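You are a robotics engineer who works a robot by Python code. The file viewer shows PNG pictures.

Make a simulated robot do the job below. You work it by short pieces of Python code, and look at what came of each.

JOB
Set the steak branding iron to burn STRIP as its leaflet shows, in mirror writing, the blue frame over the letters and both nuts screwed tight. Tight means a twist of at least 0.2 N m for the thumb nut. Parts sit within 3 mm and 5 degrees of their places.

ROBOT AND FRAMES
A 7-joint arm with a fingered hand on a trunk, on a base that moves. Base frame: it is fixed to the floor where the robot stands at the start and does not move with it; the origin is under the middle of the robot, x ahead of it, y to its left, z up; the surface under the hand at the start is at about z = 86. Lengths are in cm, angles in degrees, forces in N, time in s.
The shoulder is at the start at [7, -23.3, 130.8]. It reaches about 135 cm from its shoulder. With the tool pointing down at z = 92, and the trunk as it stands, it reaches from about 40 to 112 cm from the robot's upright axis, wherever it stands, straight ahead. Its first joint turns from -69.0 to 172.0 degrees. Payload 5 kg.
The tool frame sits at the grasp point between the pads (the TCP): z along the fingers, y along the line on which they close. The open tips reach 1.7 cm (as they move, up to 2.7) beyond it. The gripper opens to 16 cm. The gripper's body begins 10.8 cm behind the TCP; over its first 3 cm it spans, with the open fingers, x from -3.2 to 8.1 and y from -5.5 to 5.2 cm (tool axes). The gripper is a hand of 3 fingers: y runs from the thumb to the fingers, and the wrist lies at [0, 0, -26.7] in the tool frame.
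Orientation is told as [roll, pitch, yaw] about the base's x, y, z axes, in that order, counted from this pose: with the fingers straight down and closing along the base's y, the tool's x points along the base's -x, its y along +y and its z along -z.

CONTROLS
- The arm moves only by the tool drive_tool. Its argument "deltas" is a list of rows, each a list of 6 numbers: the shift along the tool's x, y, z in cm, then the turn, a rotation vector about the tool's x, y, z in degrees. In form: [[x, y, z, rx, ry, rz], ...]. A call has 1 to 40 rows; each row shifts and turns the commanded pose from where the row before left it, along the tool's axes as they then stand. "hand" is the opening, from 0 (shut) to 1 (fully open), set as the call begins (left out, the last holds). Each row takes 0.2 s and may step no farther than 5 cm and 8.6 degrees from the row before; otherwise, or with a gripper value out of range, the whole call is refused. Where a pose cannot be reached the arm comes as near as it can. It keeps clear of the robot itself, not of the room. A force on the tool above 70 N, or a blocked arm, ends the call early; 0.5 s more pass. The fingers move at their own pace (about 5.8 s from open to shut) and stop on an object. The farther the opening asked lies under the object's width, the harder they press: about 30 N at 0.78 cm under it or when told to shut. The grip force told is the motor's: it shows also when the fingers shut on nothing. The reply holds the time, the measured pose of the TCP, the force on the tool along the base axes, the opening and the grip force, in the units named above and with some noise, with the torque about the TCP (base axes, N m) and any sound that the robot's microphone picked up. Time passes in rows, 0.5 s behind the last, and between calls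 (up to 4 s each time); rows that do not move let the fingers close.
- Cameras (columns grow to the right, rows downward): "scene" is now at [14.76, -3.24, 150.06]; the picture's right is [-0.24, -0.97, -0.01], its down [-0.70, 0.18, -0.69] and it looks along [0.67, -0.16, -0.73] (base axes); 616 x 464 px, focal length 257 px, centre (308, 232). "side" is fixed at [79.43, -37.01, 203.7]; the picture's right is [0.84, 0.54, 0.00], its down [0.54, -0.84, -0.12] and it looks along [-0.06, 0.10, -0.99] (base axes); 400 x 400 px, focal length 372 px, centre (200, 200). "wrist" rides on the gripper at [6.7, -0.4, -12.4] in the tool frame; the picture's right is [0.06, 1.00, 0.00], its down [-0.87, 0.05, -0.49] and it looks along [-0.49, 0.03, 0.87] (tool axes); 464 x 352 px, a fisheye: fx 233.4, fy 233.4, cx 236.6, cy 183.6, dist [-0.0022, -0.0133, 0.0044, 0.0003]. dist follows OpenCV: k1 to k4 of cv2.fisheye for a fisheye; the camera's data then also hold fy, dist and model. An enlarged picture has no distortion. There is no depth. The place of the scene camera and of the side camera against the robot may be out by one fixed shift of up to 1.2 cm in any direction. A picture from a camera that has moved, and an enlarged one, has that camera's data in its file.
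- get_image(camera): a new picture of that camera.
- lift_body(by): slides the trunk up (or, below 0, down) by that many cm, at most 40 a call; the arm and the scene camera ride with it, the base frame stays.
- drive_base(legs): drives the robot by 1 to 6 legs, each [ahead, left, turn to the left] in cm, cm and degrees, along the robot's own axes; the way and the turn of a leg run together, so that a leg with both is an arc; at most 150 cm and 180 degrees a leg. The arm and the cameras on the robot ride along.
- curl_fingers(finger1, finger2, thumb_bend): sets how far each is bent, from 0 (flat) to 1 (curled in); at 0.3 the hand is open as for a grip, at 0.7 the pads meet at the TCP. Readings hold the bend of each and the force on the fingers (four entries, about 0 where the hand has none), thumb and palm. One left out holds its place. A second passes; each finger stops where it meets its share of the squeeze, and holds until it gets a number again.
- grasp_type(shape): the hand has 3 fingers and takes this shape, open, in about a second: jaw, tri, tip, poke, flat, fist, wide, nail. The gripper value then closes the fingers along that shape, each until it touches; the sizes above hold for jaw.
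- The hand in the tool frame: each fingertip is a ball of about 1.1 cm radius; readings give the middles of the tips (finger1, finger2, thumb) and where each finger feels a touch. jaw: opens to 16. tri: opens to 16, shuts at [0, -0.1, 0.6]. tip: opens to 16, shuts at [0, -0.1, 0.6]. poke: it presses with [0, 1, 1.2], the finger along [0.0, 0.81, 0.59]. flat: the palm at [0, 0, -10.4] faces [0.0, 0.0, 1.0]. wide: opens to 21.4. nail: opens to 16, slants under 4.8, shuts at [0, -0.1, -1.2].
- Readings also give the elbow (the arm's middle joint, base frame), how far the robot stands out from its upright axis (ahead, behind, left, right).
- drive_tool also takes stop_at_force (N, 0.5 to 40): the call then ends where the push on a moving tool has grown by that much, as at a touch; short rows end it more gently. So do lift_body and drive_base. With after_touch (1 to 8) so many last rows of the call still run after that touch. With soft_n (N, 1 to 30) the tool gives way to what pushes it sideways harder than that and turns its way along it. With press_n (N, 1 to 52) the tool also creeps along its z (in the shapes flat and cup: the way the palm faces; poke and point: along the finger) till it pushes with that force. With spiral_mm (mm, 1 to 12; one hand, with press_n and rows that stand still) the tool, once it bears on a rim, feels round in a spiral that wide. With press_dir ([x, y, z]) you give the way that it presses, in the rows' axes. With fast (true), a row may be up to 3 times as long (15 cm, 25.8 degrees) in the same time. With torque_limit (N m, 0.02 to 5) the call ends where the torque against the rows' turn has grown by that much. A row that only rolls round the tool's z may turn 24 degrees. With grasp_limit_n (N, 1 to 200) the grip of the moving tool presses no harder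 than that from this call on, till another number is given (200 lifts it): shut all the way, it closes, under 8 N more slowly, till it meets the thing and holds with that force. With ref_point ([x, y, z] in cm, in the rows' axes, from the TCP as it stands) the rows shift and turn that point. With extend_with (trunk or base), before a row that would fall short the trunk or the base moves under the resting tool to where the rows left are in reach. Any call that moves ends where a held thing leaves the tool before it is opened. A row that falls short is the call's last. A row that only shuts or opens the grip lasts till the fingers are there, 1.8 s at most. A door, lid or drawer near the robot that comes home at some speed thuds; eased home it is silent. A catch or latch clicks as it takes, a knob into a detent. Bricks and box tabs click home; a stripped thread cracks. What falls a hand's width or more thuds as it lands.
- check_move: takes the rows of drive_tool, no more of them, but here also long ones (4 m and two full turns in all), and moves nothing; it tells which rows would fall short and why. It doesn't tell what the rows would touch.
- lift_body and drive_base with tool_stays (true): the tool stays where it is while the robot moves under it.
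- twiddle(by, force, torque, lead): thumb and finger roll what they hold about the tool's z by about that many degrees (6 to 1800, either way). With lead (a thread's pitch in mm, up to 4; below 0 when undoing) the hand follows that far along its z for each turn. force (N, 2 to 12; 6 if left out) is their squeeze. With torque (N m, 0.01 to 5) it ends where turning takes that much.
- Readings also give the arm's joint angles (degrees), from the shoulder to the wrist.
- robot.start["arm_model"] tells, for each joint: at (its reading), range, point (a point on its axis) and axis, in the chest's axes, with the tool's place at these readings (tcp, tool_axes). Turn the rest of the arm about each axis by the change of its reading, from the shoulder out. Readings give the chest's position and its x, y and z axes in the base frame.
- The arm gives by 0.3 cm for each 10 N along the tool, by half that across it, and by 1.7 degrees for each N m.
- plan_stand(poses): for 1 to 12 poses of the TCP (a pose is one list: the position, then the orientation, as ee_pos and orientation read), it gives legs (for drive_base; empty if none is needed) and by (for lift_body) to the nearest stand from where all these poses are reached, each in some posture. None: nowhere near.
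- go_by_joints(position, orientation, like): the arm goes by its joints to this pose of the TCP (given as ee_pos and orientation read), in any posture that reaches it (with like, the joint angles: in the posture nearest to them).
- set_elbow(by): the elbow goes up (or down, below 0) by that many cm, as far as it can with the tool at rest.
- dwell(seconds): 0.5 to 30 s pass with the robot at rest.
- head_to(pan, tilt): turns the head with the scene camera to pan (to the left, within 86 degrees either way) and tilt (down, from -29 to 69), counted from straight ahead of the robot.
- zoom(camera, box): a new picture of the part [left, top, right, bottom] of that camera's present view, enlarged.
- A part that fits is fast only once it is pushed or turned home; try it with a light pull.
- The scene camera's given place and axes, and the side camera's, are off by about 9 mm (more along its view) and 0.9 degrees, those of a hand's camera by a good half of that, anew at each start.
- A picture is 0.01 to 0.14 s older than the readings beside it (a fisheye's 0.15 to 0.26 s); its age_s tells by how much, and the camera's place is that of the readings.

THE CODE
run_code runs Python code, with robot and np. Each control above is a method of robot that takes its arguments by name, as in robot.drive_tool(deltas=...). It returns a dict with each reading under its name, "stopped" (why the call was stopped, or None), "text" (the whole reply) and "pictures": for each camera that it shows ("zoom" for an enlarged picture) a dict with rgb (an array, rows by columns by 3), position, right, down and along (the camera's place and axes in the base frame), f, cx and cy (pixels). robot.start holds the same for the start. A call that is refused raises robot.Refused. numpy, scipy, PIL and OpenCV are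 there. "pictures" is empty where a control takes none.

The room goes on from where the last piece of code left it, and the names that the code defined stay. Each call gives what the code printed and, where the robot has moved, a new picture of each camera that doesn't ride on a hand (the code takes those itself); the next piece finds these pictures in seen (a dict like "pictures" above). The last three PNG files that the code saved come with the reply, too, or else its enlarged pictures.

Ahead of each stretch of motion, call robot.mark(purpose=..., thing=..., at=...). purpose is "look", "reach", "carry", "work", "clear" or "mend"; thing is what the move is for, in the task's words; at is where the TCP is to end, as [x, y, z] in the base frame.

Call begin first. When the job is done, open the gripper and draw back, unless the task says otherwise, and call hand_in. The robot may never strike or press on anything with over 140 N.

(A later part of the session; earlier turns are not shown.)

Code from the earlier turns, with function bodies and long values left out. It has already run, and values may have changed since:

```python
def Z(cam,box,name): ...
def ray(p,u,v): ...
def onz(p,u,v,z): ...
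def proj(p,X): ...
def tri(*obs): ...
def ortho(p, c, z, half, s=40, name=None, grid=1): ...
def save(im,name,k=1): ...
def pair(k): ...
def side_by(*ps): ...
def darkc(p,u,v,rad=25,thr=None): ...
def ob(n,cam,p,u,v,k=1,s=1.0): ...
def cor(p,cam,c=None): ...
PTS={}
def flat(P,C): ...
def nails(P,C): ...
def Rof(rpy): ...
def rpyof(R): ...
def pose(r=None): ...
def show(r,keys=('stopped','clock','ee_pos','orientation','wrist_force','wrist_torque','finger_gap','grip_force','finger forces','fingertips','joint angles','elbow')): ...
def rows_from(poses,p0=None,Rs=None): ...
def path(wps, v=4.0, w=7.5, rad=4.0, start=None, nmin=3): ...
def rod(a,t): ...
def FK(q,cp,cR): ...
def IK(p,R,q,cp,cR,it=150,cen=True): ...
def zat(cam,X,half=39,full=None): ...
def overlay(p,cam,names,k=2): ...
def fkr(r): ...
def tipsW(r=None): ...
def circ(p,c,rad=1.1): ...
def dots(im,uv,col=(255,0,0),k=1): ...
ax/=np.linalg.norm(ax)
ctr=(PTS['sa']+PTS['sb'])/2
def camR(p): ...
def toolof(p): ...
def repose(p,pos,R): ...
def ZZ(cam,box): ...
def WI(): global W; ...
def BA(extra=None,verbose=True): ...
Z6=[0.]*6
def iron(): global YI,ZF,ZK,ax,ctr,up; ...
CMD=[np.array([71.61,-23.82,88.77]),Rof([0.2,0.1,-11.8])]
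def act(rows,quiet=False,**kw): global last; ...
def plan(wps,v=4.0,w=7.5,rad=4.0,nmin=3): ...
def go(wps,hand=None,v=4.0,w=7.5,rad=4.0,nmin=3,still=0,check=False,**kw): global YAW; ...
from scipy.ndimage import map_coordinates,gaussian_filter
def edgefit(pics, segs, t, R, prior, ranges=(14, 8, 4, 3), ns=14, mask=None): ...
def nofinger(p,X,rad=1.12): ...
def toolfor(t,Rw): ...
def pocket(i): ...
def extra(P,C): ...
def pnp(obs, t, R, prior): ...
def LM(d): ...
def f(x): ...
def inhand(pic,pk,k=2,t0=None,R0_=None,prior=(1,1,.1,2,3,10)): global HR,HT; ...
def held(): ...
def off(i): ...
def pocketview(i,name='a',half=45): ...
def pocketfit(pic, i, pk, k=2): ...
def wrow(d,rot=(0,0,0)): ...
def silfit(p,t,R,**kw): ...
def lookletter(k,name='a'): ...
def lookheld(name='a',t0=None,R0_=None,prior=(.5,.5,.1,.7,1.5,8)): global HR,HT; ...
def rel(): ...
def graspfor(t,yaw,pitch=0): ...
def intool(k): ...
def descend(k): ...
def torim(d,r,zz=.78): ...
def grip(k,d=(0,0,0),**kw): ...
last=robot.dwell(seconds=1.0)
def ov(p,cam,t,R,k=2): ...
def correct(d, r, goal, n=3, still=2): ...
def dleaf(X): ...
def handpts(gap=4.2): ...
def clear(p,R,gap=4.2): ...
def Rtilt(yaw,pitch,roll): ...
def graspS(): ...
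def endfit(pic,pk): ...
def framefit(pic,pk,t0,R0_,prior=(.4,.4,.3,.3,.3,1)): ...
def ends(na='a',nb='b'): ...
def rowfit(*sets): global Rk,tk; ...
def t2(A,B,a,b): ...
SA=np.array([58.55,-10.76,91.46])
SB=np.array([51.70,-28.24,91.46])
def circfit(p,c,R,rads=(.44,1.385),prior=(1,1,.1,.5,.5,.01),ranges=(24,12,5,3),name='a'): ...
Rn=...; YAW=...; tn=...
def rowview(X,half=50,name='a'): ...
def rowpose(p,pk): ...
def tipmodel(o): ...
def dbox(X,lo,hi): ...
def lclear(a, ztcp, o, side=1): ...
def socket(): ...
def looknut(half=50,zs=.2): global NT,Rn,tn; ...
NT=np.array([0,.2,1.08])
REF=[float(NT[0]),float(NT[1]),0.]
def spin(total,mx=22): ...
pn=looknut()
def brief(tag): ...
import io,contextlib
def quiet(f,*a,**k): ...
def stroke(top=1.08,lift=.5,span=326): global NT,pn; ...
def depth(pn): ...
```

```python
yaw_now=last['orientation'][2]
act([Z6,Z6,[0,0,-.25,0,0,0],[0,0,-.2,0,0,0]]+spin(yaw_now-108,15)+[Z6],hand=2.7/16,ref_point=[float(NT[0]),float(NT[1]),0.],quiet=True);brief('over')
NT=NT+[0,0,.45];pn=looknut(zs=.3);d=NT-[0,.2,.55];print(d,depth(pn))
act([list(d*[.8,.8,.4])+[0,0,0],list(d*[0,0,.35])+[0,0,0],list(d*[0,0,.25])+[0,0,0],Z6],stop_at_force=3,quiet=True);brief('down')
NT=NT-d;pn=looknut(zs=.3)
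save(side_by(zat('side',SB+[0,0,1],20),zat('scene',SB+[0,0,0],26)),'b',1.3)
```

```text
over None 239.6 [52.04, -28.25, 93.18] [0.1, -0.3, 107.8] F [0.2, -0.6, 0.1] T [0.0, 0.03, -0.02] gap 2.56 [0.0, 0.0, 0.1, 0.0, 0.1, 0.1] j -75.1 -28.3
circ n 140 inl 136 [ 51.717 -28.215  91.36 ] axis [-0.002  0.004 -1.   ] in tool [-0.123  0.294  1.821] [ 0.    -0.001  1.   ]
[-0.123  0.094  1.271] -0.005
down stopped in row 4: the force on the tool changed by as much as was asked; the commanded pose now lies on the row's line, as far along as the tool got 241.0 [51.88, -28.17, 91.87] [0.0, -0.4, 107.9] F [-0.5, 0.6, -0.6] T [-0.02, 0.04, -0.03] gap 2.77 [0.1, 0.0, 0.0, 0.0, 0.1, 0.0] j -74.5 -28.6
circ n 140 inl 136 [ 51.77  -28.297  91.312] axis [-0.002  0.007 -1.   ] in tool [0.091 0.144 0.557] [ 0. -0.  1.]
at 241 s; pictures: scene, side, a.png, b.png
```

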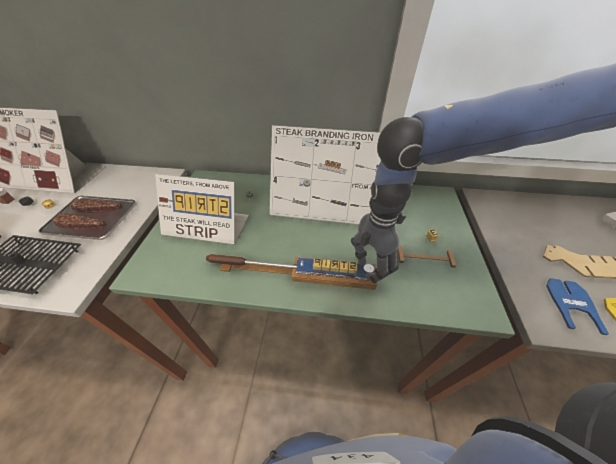

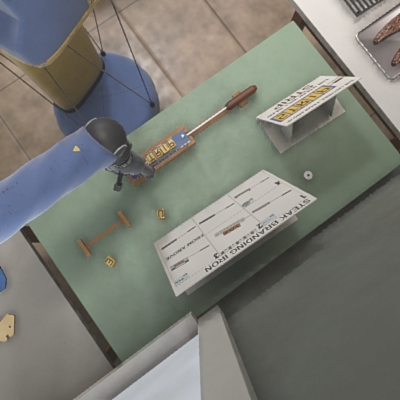

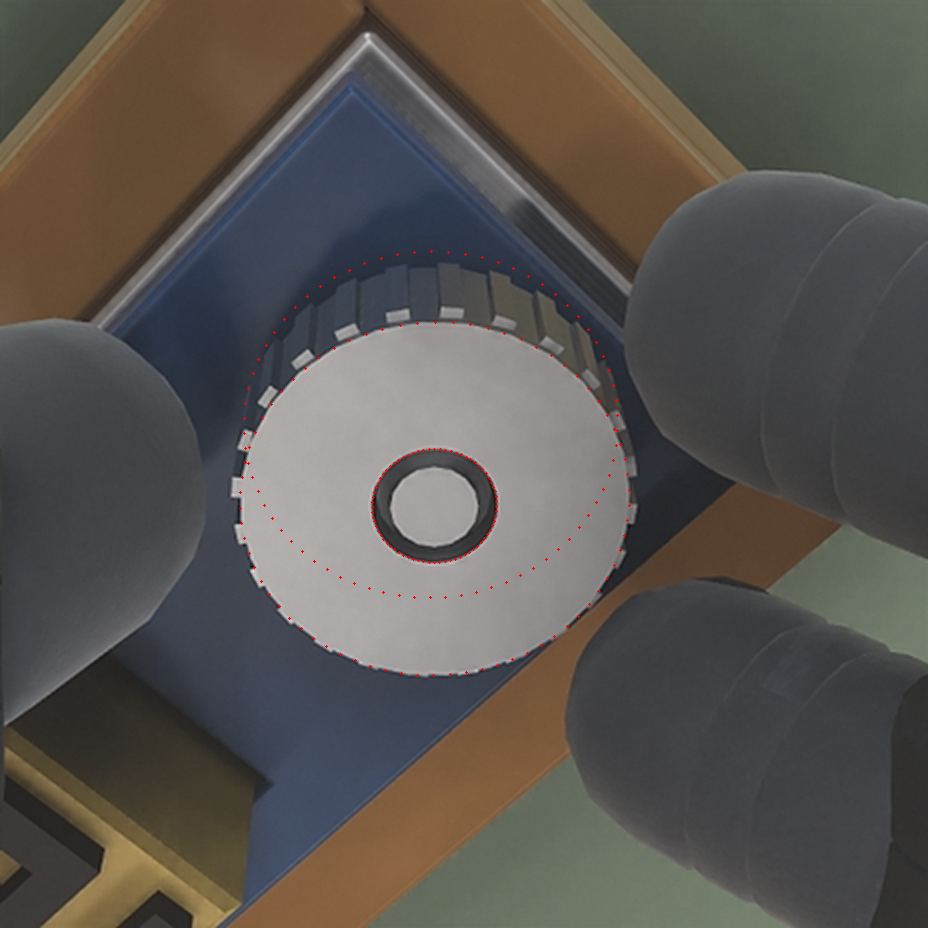

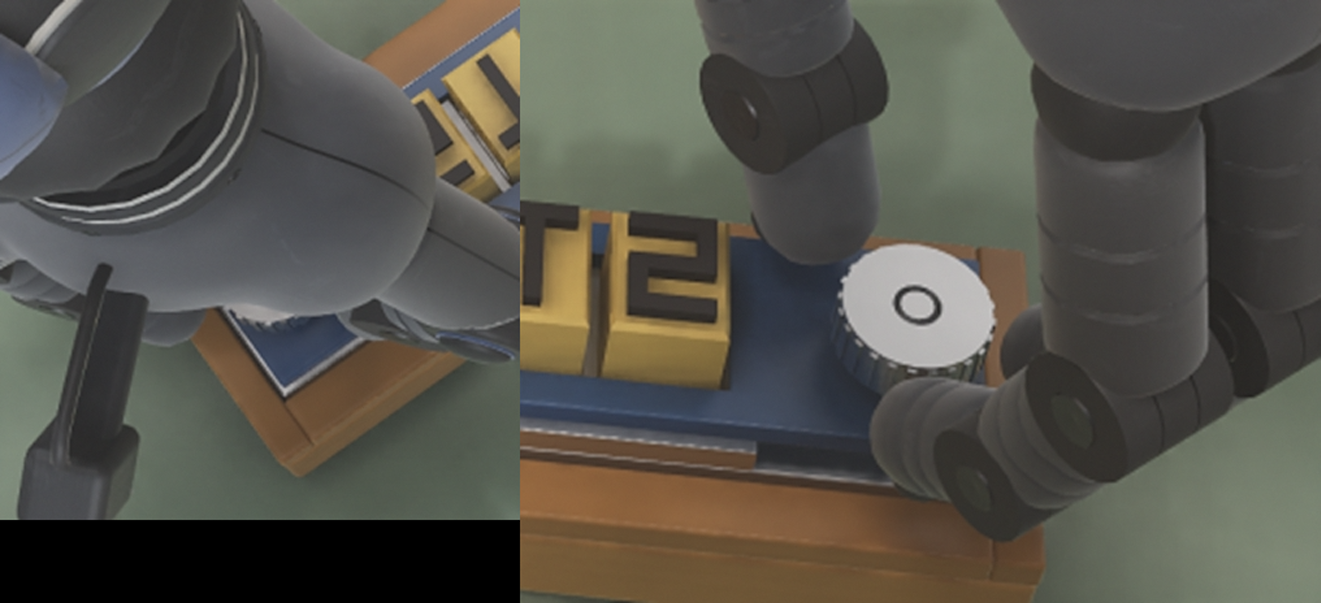

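```python
def ribphase(pn):
    q=cor(pn,'wrist');Rt=pose()[1];th=np.radians(np.arange(-50,12,.25));g=gaussian_filter(pn['rgb'].astype(float).mean(2),.7)
    X=tn+(np.stack([np.cos(th)*1.375,np.sin(th)*1.375,0*th+.05],1))@Rt.T;v=map_coordinates(g,(proj(q,X)-.5).T[::-1],order=1);v=v-gaussian_filter(v,40)
    return np.degrees(np.angle((v*np.exp(1j*24*th)).sum()))/24
act([[.06,0,-.04,0,0,0]]+[Z6]*8,hand=0.,grasp_limit_n=22,quiet=True);brief('grip');print(last.get('touch'))
pn=looknut();print('rib',ribphase(pn))
act([[0,0,0,0,0,2.5]]*22,ref_point=[float(NT[0]),float(NT[1]),0.],torque_limit=0.35,quiet=True);brief('tighten');print(last.get('touch'));print(last['text'][:600])
pn=looknut();print('rib',ribphase(pn),depth(pn))
```

```text
grip None 243.6 [51.91, -28.15, 91.82] [0.0, -0.3, 108.2] F [-0.2, 3.2, 0.4] T [-0.05, 0.08, 0.0] gap 1.55 [9.9, 10.4, 0.1, 0.0, 20.1, 0.0] j -74.5 -28.8
[[0.96, 1.07, 0.57], [-1.01, 1.13, 0.59], [0.1, -1.09, 0.5]]
circ n 108 inl 105 [ 51.779 -28.29   91.319] axis [-0.001  0.005 -1.   ] in tool [0.094 0.169 0.5  ] [ 0. -0.  1.]
rib -0.020557421413384198
tighten stopped in row 11: the torque grew by the amount asked; the commanded pose is now the measured one 248.6 [51.85, -28.29, 91.9] [0.3, -0.7, 84.8] F [-1.3, -2.0, 0.7] T [-0.01, 0.03, 0.28] gap 1.5 [20.3, 11.3, 0.0, 0.0, 20.2, 0.0] j -74.9 -5.9
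[[0.85, 1.3, 0.61], [-0.92, 1.21, 0.52], [0.1, -1.04, 0.54]]
clock: 248.6
ee_pos: [51.85, -28.29, 91.9]
orientation: [0.3, -0.7, 84.8]
wrist_force: [-1.3, -2.0, 0.7]
wrist_torque: [-0.01, 0.03, 0.28]
finger_gap: 1.5
grip_force: 22.1
shape: tip
bend: [0.67, 0.67, 0.66]
finger forces: [20.3, 11.3, 0.0, 0.0, 20.2, 0.0]
fingertips: [[1.45, 1.69, 0.63], [-1.5, 1.56, 0.59], [0.02, -1.81, 0.28]]
touch: [[0.85, 1.3, 0.61], [-0.92, 1.21, 0.52], [0.1, -1.04, 0.54]]
joint angles: [106.5, 55.3, -115.5, 136.6, -74.9, -1.9, -5.9]
elbow: [40.57, -67.41, 139.44]
joints allow a turn about the tool's z of: [170.0, -160.0]
trunk travel left (down, up): [-70.0, 24.0]
robot
circ n 108 inl 103 [ 51.598 -28.351  91.4  ] axis [-0.003  0.012 -1.   ] in tool [0.089 0.242 0.5  ] [ 0.    -0.001  1.   ]
rib 4.705256902459499 -0.02
at 249 s; pictures: scene, side, a.png
```

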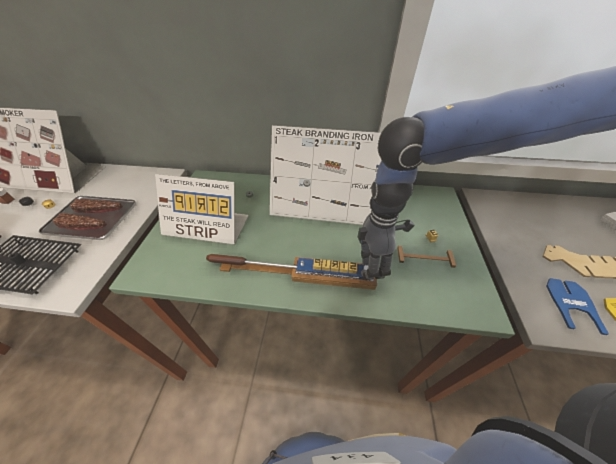

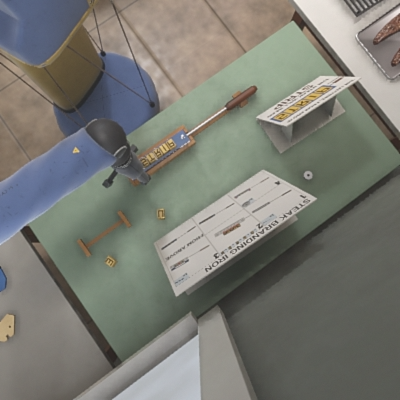

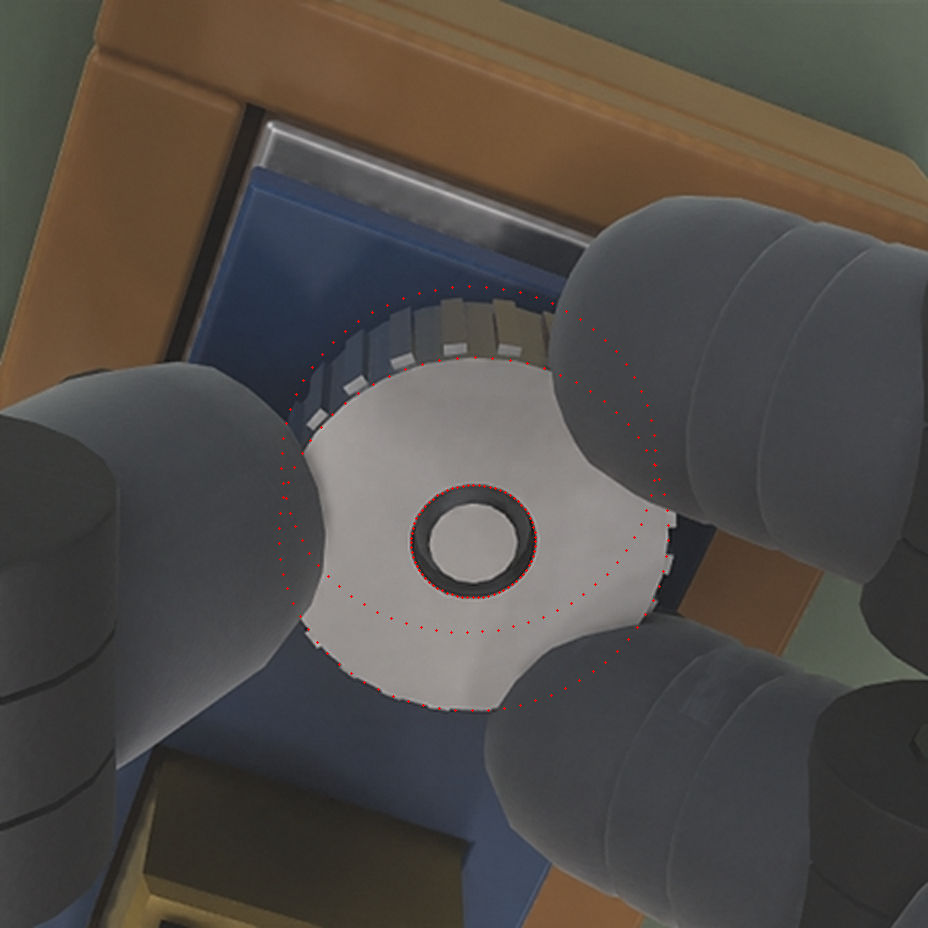

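```python
Cb=np.array([74.4,7.9,86.6]);Ct=np.array([83.3,3.7,104.3]);Cu=(Ct-Cb)/np.linalg.norm(Ct-Cb);Cw=np.cross([0,0,1],Cu);Cw/=np.linalg.norm(Cw);Cn=np.cross(Cw,Cu)
def dcard(X):
    d=X-Cb;return dbox(np.stack([d@Cu,d@Cw,d@Cn],1),(0,0,0),(np.linalg.norm(Ct-Cb),26,.5))
def pathclear(wps,gap,rad):
    H=handpts(gap);e0=rpyof(CMD[1]);e0[2]+=360*np.round((YAW-e0[2])/360);o=[]
    for p,R_ in path(wps,rad=rad,start=(CMD[0],e0)):
        X=p+H[:,:3]@R_.T;o.append(((dleaf(X)-H[:,3]).min(),(dcard(X)-H[:,3]).min()))
    return np.array(o).min(0)
n2=PTS['n2'].copy();yN=195;R=Rof([0,0,yN]);g=np.r_[n2[:2],88.0]-R[:,1]*.2;YAW=85.
wps=[(CMD[0]+[0,0,7],[0,0,YAW]),(np.array([72,-5,108.]),[0,0,160]),(np.r_[g[:2]-[2,0],108],[0,0,yN]),(g+[0,0,2.5],[0,0,yN])]
c=pathclear(wps,4,4);print(c);assert c.min()>2.5
robot.mark(purpose='clear',thing='thumb nut',at=[float(x) for x in CMD[0]+[0,0,7]])
act([Z6],hand=3.8/16)
robot.mark(purpose='reach',thing='second thumb nut',at=[float(x) for x in g])
go(wps,still=2,rad=4,check=True)
pp,Rt=pose();NT=Rt.T@(n2-pp);pn=looknut(45,zs=.25)
save(side_by(zat('side',ctr+[0,0,1],40),zat('scene',ctr+[0,0,1],50)),'c',1.3);save(zat('scene',SB-[0,0,1],26)['rgb'],'b',1.7)
```

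```text
[2.879 3.065]
stopped=None; clock=249.8; ee_pos=[51.88, -28.27, 91.91]; orientation=[0.3, -0.5, 84.3]; wrist_force=[-0.4, 0.3, -0.5]; wrist_torque=[0.02, -0.01, 0.02]; finger_gap=3.87; grip_force=0.1; finger forces=[0.0, 0.0, 0.1, 0.0, 0.0, 0.0]; fingertips=[[1.54, 2.99, 0.61], [-1.43, 3.01, 0.66], [0.02, -3.03, 0.51]]; joint angles=[106.5, 55.3, -115.5, 136.6, -74.9, -2.0, -5.4]; elbow=[40.57, -67.41, 139.44]
   err [0.03 0.02 0.01] [-0.199  0.019 -0.5  ]
stopped=None; clock=255.4; ee_pos=[98.68, 0.91, 90.15]; orientation=[0.1, 0.0, -165.7]; wrist_force=[-0.4, 0.2, 0.3]; wrist_torque=[0.01, -0.01, -0.01]; finger_gap=3.82; grip_force=0.1; finger forces=[0.0, 0.1, 0.1, 0.0, 0.2, 0.0]; fingertips=[[1.47, 2.98, 0.59], [-1.43, 3.01, 0.66], [0.02, -3.03, 0.51]]; joint angles=[101.6, 0.9, -128.8, 55.0, -63.2, 30.5, -136.7]; elbow=[62.66, -21.37, 140.15]
   err [ 0.261 -0.196 -0.35 ] [-0.097 -0.025 -0.7  ]
circ n 139 inl 133 [98.46   1.094 87.348] axis [-0.    -0.001 -1.   ] in tool [-0.168 -0.237  2.801] [-0. -0.  1.]
at 255 s; pictures: scene, side, a.png, c.png, b.png
```

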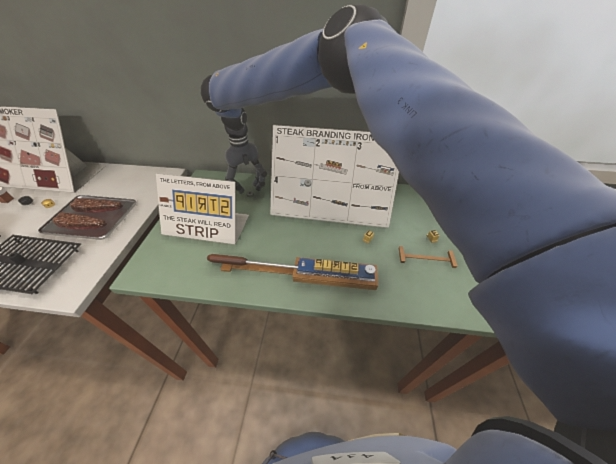

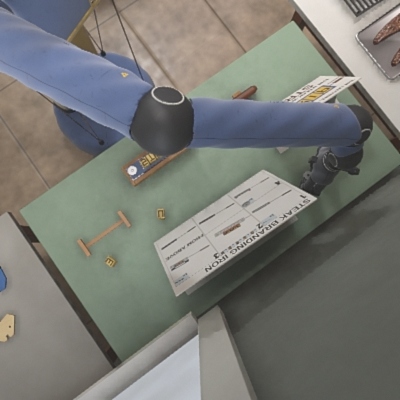

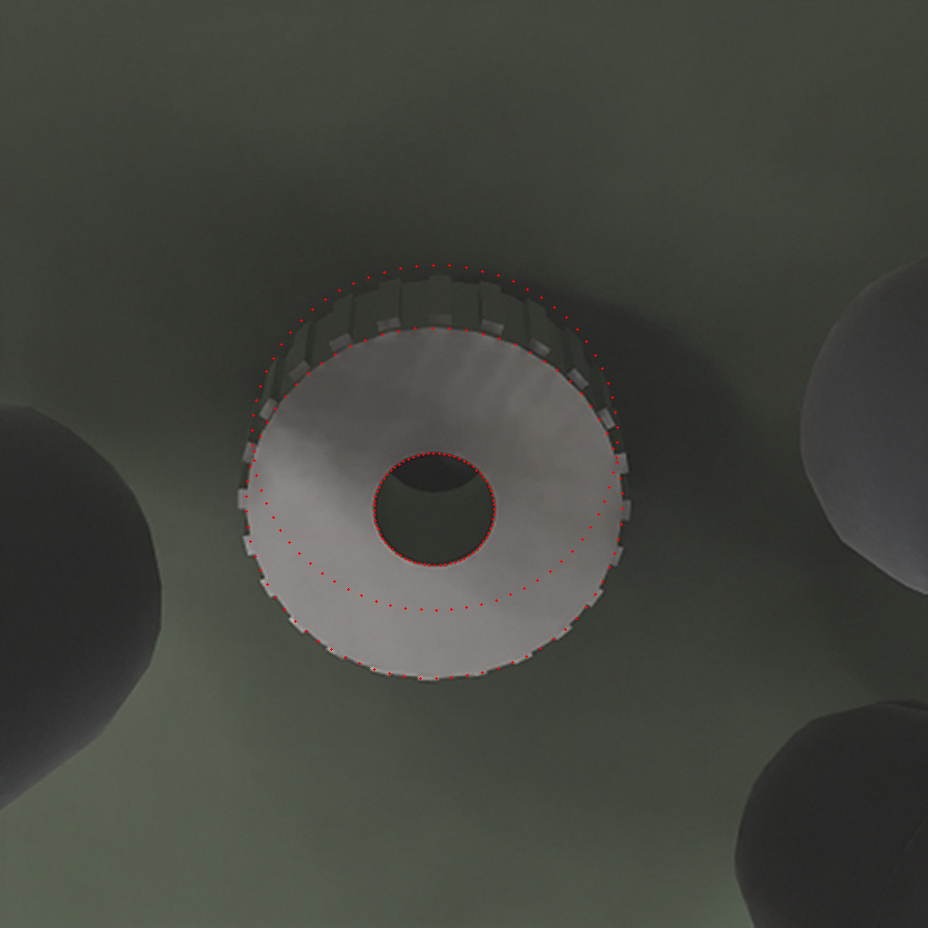

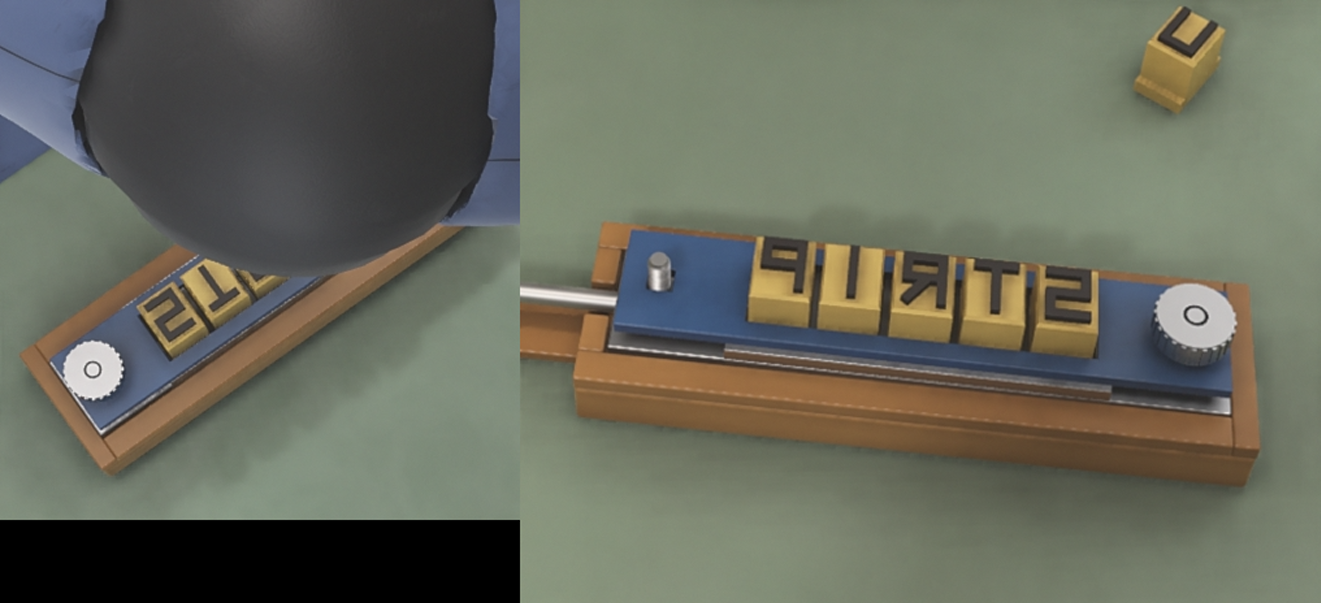

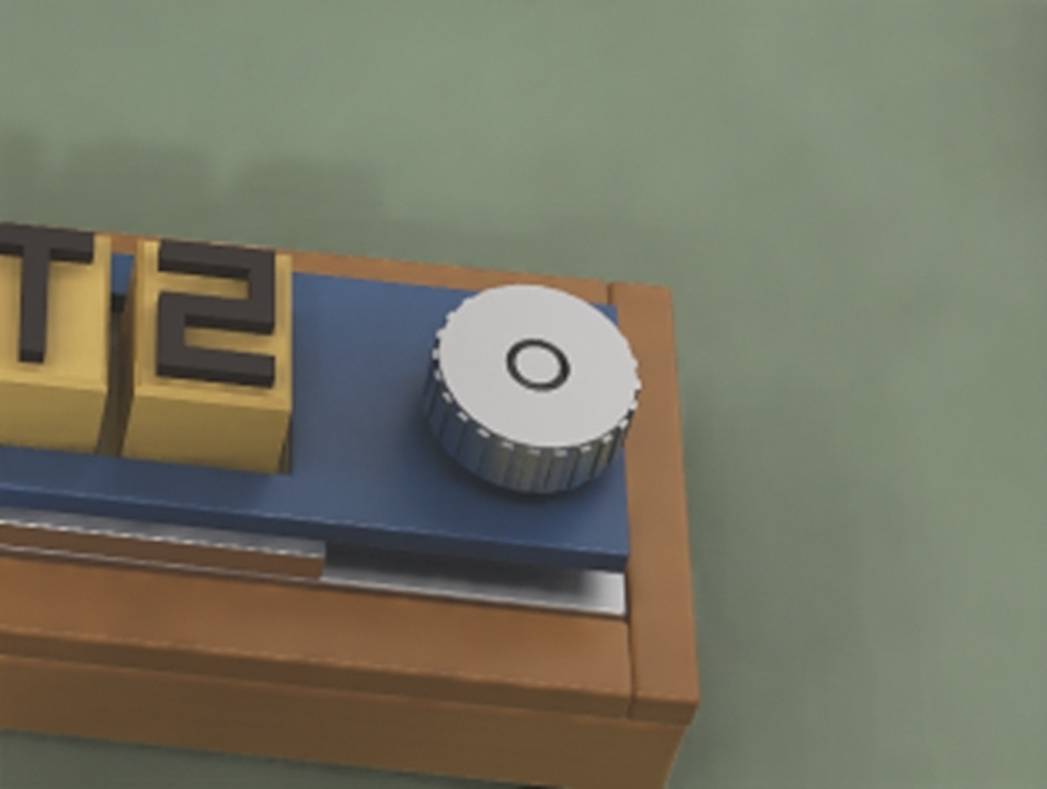

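```python
q=cor(pn,'wrist');o,d_=ray(q,434/2,492/2);Rt=pose()[1];s=((tn-Rt[:,0]*.427-o)@Rt[:,0])/(d_@Rt[:,0]);print('nut height',tn[2]-(o+d_*s)[2])
d=NT-[0,.2,0]
act([[d[0]*.5,d[1]*.5,.3,0,0,0],[d[0]*.5,d[1]*.5,.5,0,0,0],[0,0,.5,0,0,0],[0,0,.4,0,0,0],[0,0,.25,0,0,0]]+[[0,0,.12,0,0,0]]*10,stop_at_force=2.5)
NT=np.array([0,.2,.45]);pn=looknut(45,zs=.25)
if abs(NT[0])<.22 and abs(NT[1]-.2)<.3 and NT[2]<.7:
    act([[NT[0]*.7*(abs(NT[0])>.08),0,0,0,0,0]]+[Z6]*9,hand=0.,grasp_limit_n=8);print(last.get('touch'))
    NT[:2]=[0,.2];pn=looknut(45)
```

```text
nut height 1.3993264892404937
stopped=stopped in row 12: the force on the tool changed by as much as was asked; the commanded pose now lies on the row's line, as far along as the tool got; clock=258.2; ee_pos=[98.61, 1.12, 87.95]; orientation=[0.1, 0.1, -165.7]; wrist_force=[0.0, 0.1, 0.4]; wrist_torque=[-0.04, 0.0, 0.02]; finger_gap=3.82; grip_force=0.2; finger forces=[0.1, 0.1, 0.1, 0.0, 0.0, 0.1]; fingertips=[[1.47, 2.98, 0.59], [-1.43, 3.01, 0.66], [0.02, -3.03, 0.51]]; joint angles=[100.0, 0.5, -129.1, 54.3, -62.2, 29.7, -136.4]; elbow=[62.69, -20.97, 138.41]
   err [0. 0. 0.] [0. 0. 0.]
circ n 140 inl 135 [98.465  1.082 87.412] axis [ 0.002 -0.002 -1.   ] in tool [-0.151  0.     0.537] [0.    0.001 1.   ]
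stopped=None; clock=260.7; ee_pos=[98.46, 1.08, 87.88]; orientation=[0.1, 0.1, -165.7]; wrist_force=[0.0, 0.3, -1.1]; wrist_torque=[0.0, 0.02, 0.02]; finger_gap=1.61; grip_force=7.8; finger forces=[4.0, 3.3, 0.0, 0.1, 7.4, 0.0]; fingertips=[[1.5, 1.85, 0.67], [-1.54, 1.82, 0.68], [0.01, -2.03, 0.51]]; joint angles=[100.2, 0.8, -128.9, 54.9, -62.2, 29.5, -136.2]; elbow=[62.67, -21.15, 138.65]
   err [-0.048 -0.014 -0.07 ] [0. 0. 0.]
[[0.76, 1.4, 0.56], [-0.76, 1.31, 0.62], [0.03, -0.95, 0.5]]
circ n 115 inl 105 [98.559  0.867 87.344] axis [-0.002  0.003 -1.   ] in tool [0.043 0.23  0.536] [-0.003 -0.005  1.   ]
at 261 s; pictures: scene, side, a.png
```

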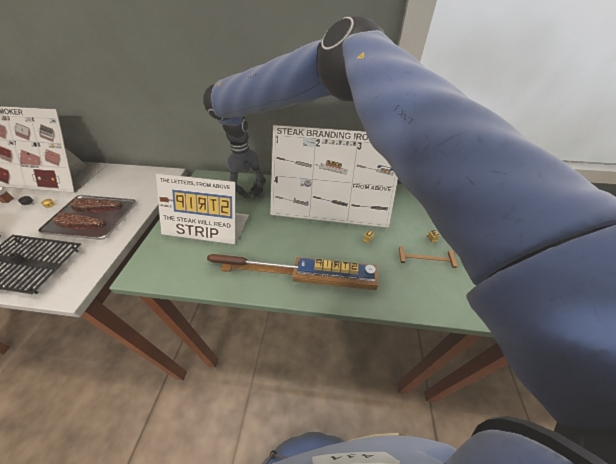

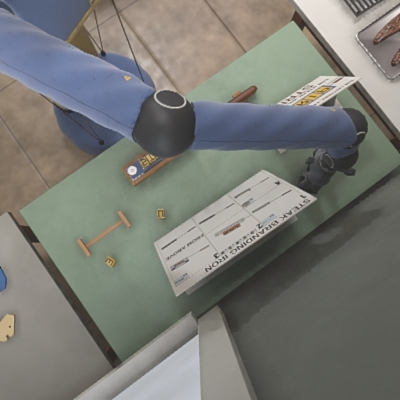

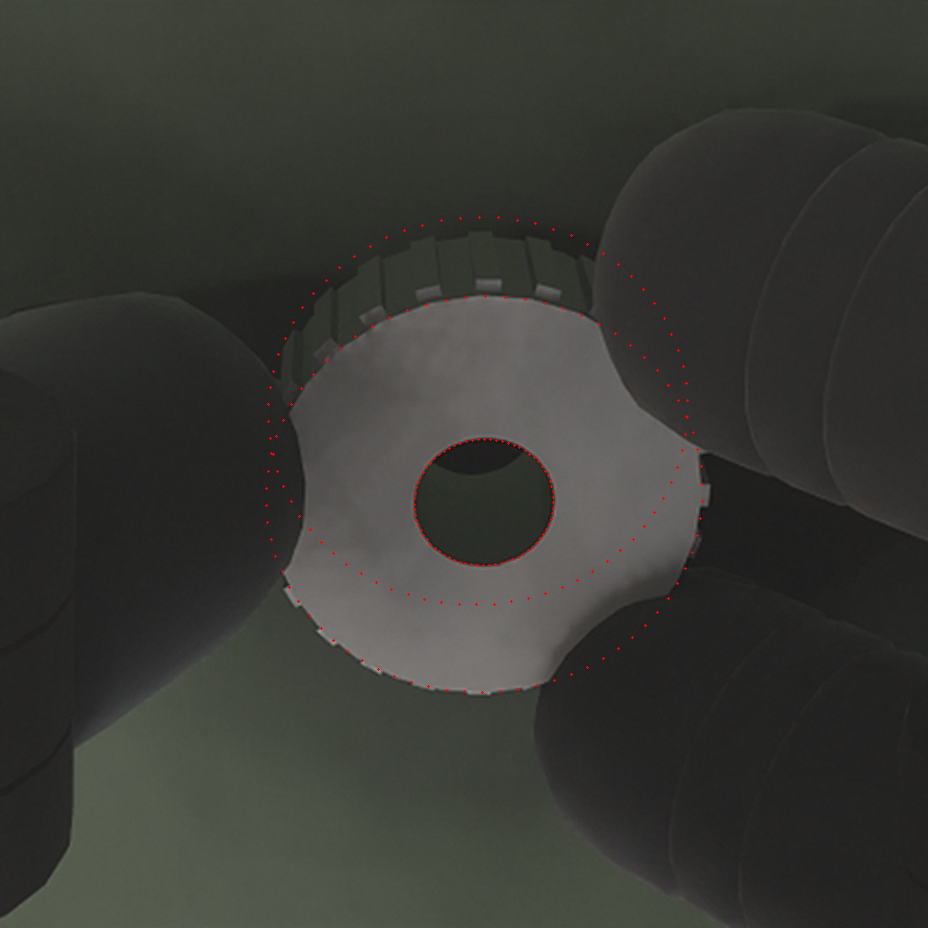

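```python
y1=252;R=Rof([0,0,y1]);g=np.r_[SA[:2],94.2]-R@np.r_[NT[:2],0];YAW=194.3
robot.mark(purpose='carry',thing='second thumb nut',at=[float(x) for x in g-[0,0,1.7]])
wps=[(np.r_[CMD[0][:2]+[-1,.5],109.5],[0,0,YAW]),(np.array([73,-4.5,109.5]),[0,0,222]),(g+[0,0,6],[0,0,y1]),(g,[0,0,y1])]
c=pathclear(wps,2,4);print(c);assert c.min()>2.5
go(wps,still=2,rad=4,v=3.5,check=True)
pn=looknut();save(WI()['rgb'],'c',2)
G1=rowview(SA-ax*1.5-[0,0,.5],62,'b')
```

```text
[3.752 4.927]
stopped=None; clock=266.0; ee_pos=[58.24, -10.9, 94.21]; orientation=[0.2, -0.1, -107.8]; wrist_force=[0.6, 0.7, 0.0]; wrist_torque=[0.01, -0.04, 0.01]; finger_gap=1.61; grip_force=7.9; finger forces=[3.8, 3.4, 0.0, 0.0, 7.5, 0.0]; fingertips=[[1.5, 1.85, 0.67], [-1.54, 1.82, 0.68], [0.01, -2.03, 0.51]]; joint angles=[117.1, 28.0, -125.9, 128.2, -58.6, 5.5, -158.0]; elbow=[53.2, -47.04, 152.46]
   err [-0.078 -0.17   0.01 ] [-0.157 -0.16   0.2  ]
circ n 116 inl 104 [ 58.478 -10.927  93.692] axis [-0.003 -0.004 -1.   ] in tool [0.048 0.233 0.519] [-0.003 -0.005  1.   ]
0 t1 511 834; 0 t2 286 809; 0 t3 306 650; 0 t4 543 679; 1 t3 283 835; 1 t4 505 860;
at 266 s; pictures: scene, side, a.png, c.png, b.png
```

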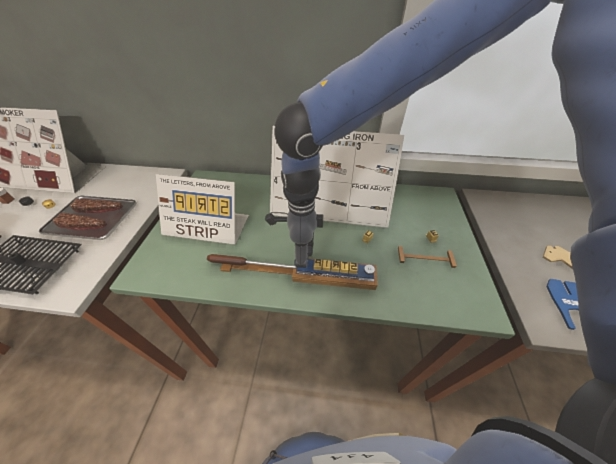

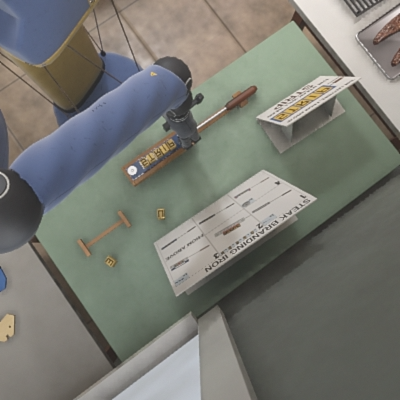

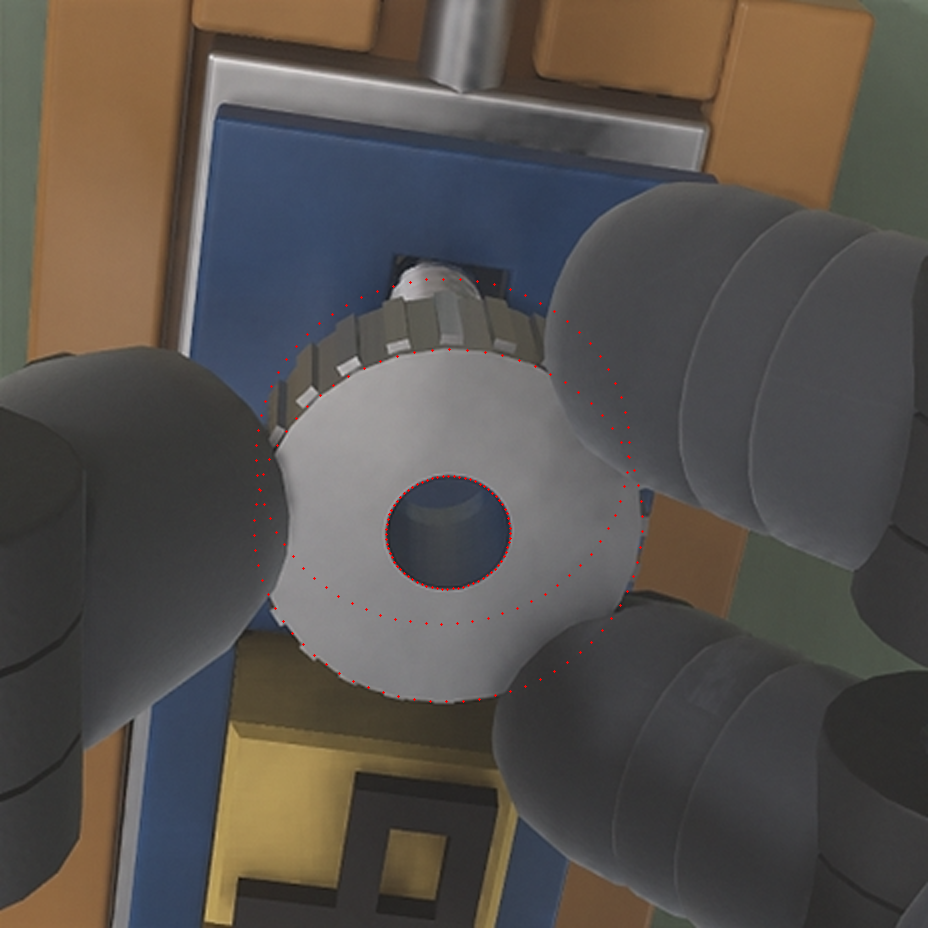

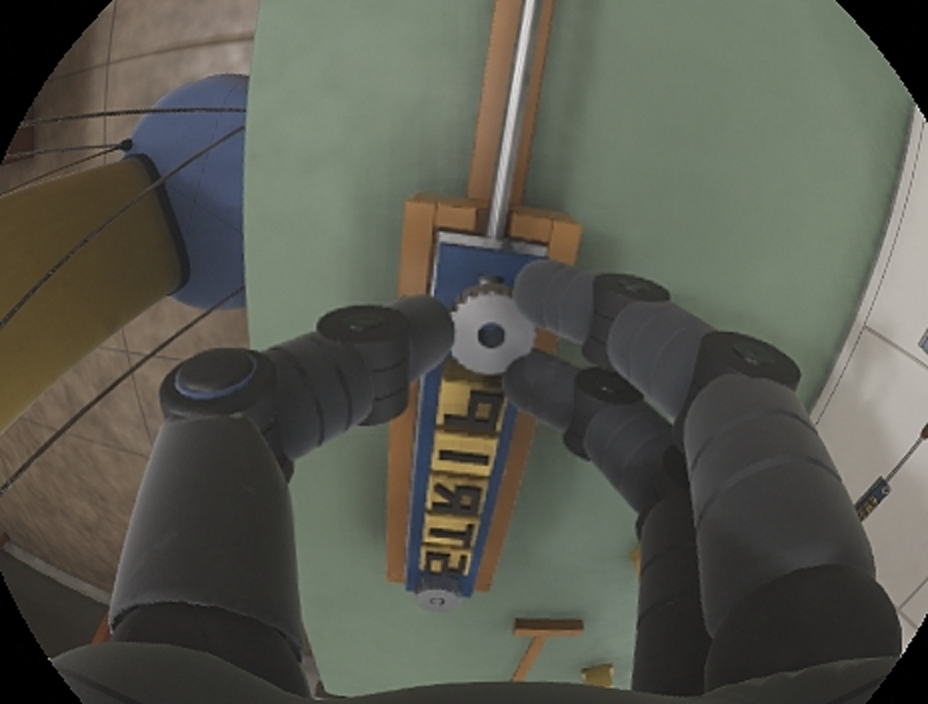

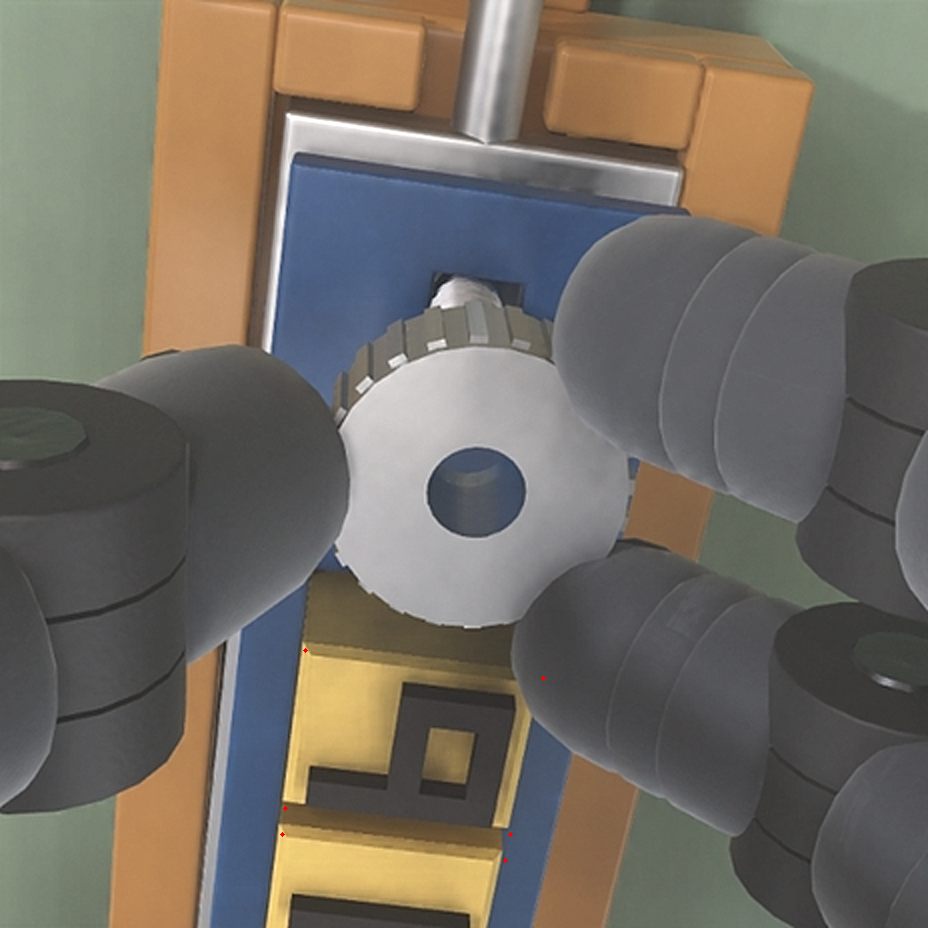

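```python
picks={(0,'t3'):(303,642),(0,'t2'):(284,802),(0,'t1'):(508,828),(1,'t3'):(280,824),(1,'t4'):(502,849)}
t,R=rowpose(G1,picks); st=t+R@np.array([-9.39,0,-1.58]); nb=tn+Rn[:,2]*1.4; mv=st-nb
print(t,st,nb,mv)
```

```text
pnp res [ 0.1 -0.1 -0.2 -1.  -0.3 -1.1  0.2  1.   0.1  1.2]
row shift [ 0.029 -0.037 -0.121] [ 0.003 -0.015  0.009]
[ 55.101 -19.46   89.761] [ 58.526 -10.717  91.343] [ 58.474 -10.932  92.292] [ 0.052  0.215 -0.948]
at 266 s; pictures: none, as the robot has not moved
```

```python
robot.mark(purpose='carry',thing='second thumb nut',at=[58.3,-10.68,92.45])
act([wrow(mv*[.6,.6,.15]),wrow(mv*[.4,.4,.3]),wrow(mv*[0,0,.25]),wrow(mv*[0,0,.15])]+[wrow([0,0,-.1])]*14,stop_at_force=3)
pn=looknut();print(tn,NT,depth(pn))
```

```text
stopped=stopped in row 16: the force on the tool changed by as much as was asked; the commanded pose now lies on the row's line, as far along as the tool got; clock=269.6; ee_pos=[58.19, -10.75, 92.45]; orientation=[0.1, -0.1, -107.9]; wrist_force=[1.4, -2.1, -1.0]; wrist_torque=[0.0, -0.03, 0.02]; finger_gap=1.61; grip_force=7.4; finger forces=[5.1, 4.8, 0.0, 0.0, 6.2, 0.1]; fingertips=[[1.48, 1.8, 0.59], [-1.54, 1.82, 0.68], [0.01, -2.03, 0.51]]; joint angles=[115.4, 27.4, -126.2, 127.7, -58.3, 3.7, -157.9]; elbow=[54.49, -46.67, 151.29]
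   err [0. 0. 0.] [0. 0. 0.]
circ n 98 inl 90 [ 58.439 -10.817  91.893] axis [ 0.  0. -1.] in tool [0.014 0.257 0.557] [ 0.002 -0.002  1.   ]
[ 58.439 -10.817  91.893] [0.014 0.257 0.557] 0.525
at 270 s; pictures: scene, side, a.png
```

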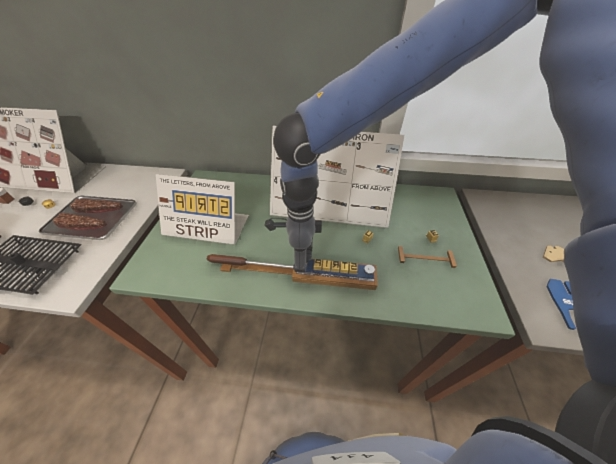

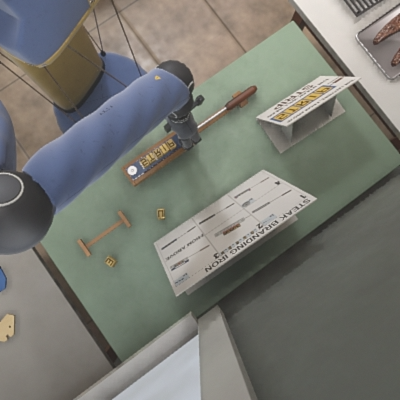

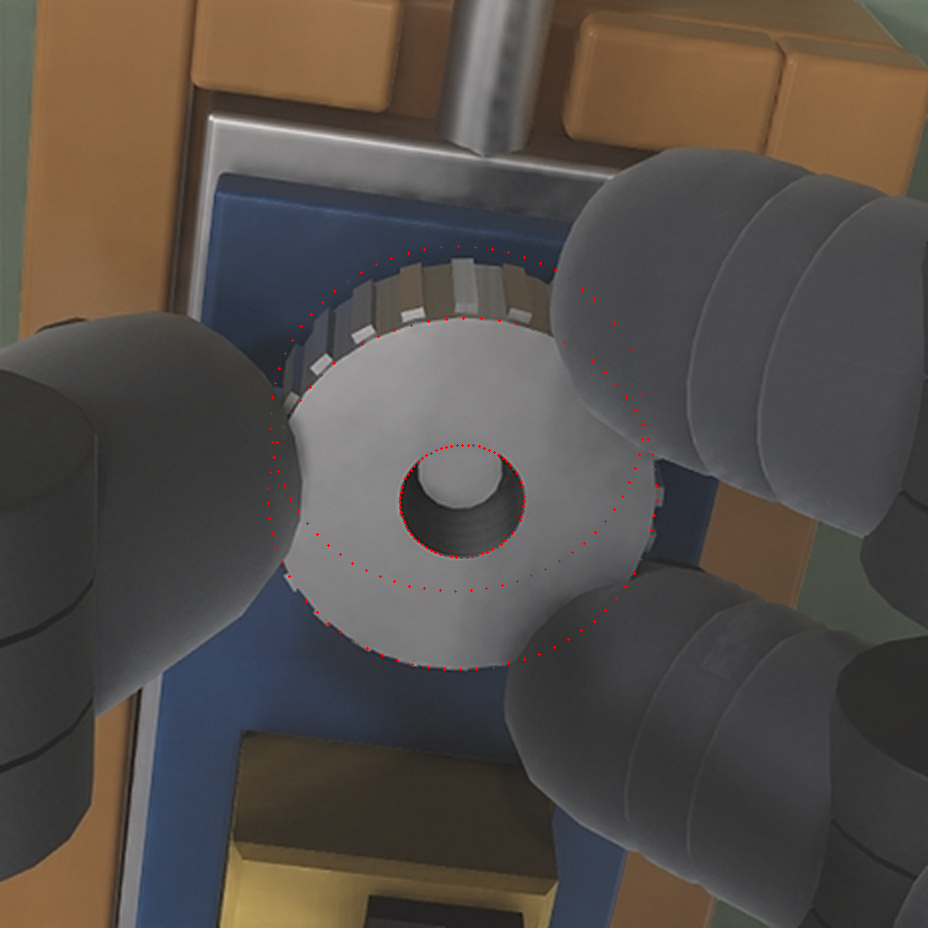

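```python
robot.mark(purpose='work',thing='second thumb nut',at=[58.2,-10.75,92.5])
act([[0,0,0,0,0,a_] for a_ in (4,6,6,4)],press_n=4,ref_point=[float(NT[0]),float(NT[1]),0.],torque_limit=0.12,quiet=True);brief('start')
pn=looknut();print(tn,NT,depth(pn))
```

```text
start None 270.8 [58.39, -10.71, 92.31] [0.3, 0.0, -127.9] F [2.5, -2.5, 5.4] T [-0.02, -0.04, -0.01] gap 1.67 [6.3, 5.0, 0.1, 0.0, 7.4, 0.0] j -59.9 -138.1
circ n 105 inl 99 [ 58.577 -10.874  91.806] axis [ 0.003 -0.003 -1.   ] in tool [-0.014  0.246  0.506] [-0.    -0.001  1.   ]
[ 58.577 -10.874  91.806] [-0.014  0.246  0.506] 0.525
at 271 s; pictures: scene, side, a.png
```

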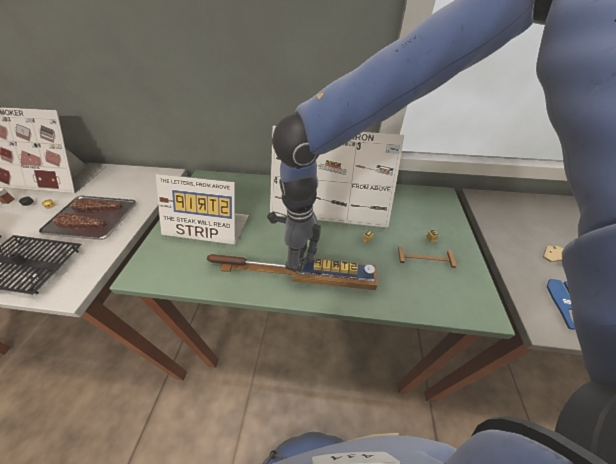

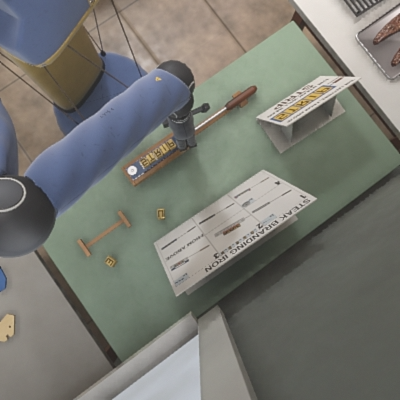

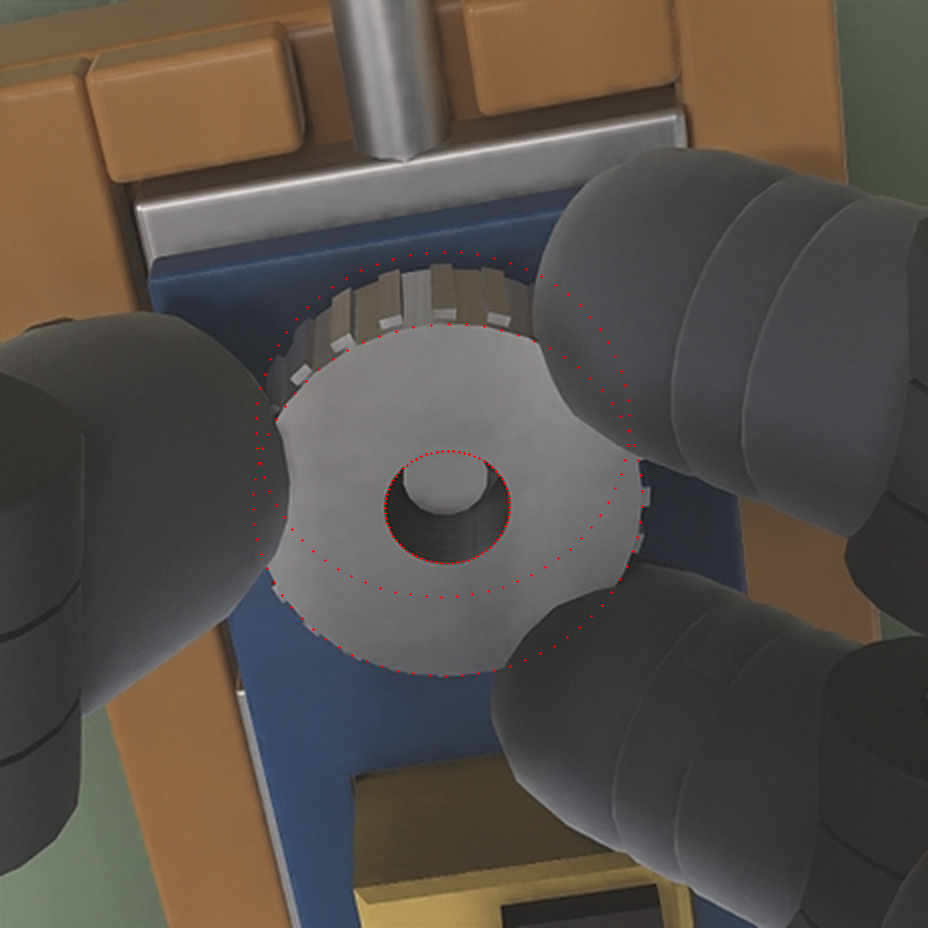

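```python
g_=stroke(lift=.57);print(g_)
```

```text
back None 274.0 [58.29, -10.72, 92.78] [-0.2, 0.1, -103.3] F [1.1, 0.5, 1.0] T [0.02, 0.03, 0.02] gap 2.31 [0.1, 0.0, 0.0, 0.0, 0.0, 0.0] j -58.6 -162.7
  nut in tool [-0.11   0.252  1.018] depth 0.52
grip None 275.3 [58.25, -10.81, 93.03] [-0.1, 0.0, -103.4] F [0.0, 0.4, 0.5] T [-0.01, -0.01, -0.01] gap 1.64 [1.7, 1.3, 0.0, 0.0, 2.1, 0.1] j -58.7 -162.6
  nut in tool [-0.019  0.181  1.063]
turn None 280.7 [58.45, -10.93, 92.86] [0.1, 0.0, -69.3] F [0.9, -0.7, 3.1] T [0.01, 0.01, 0.01] gap 1.65 [2.4, 2.1, 0.0, 0.1, 3.4, 0.0] j -80.0 160.7
  nut in tool [0.017 0.151 1.056] depth 0.41
0.11000000000000004
at 281 s; pictures: scene, side, a.png
```

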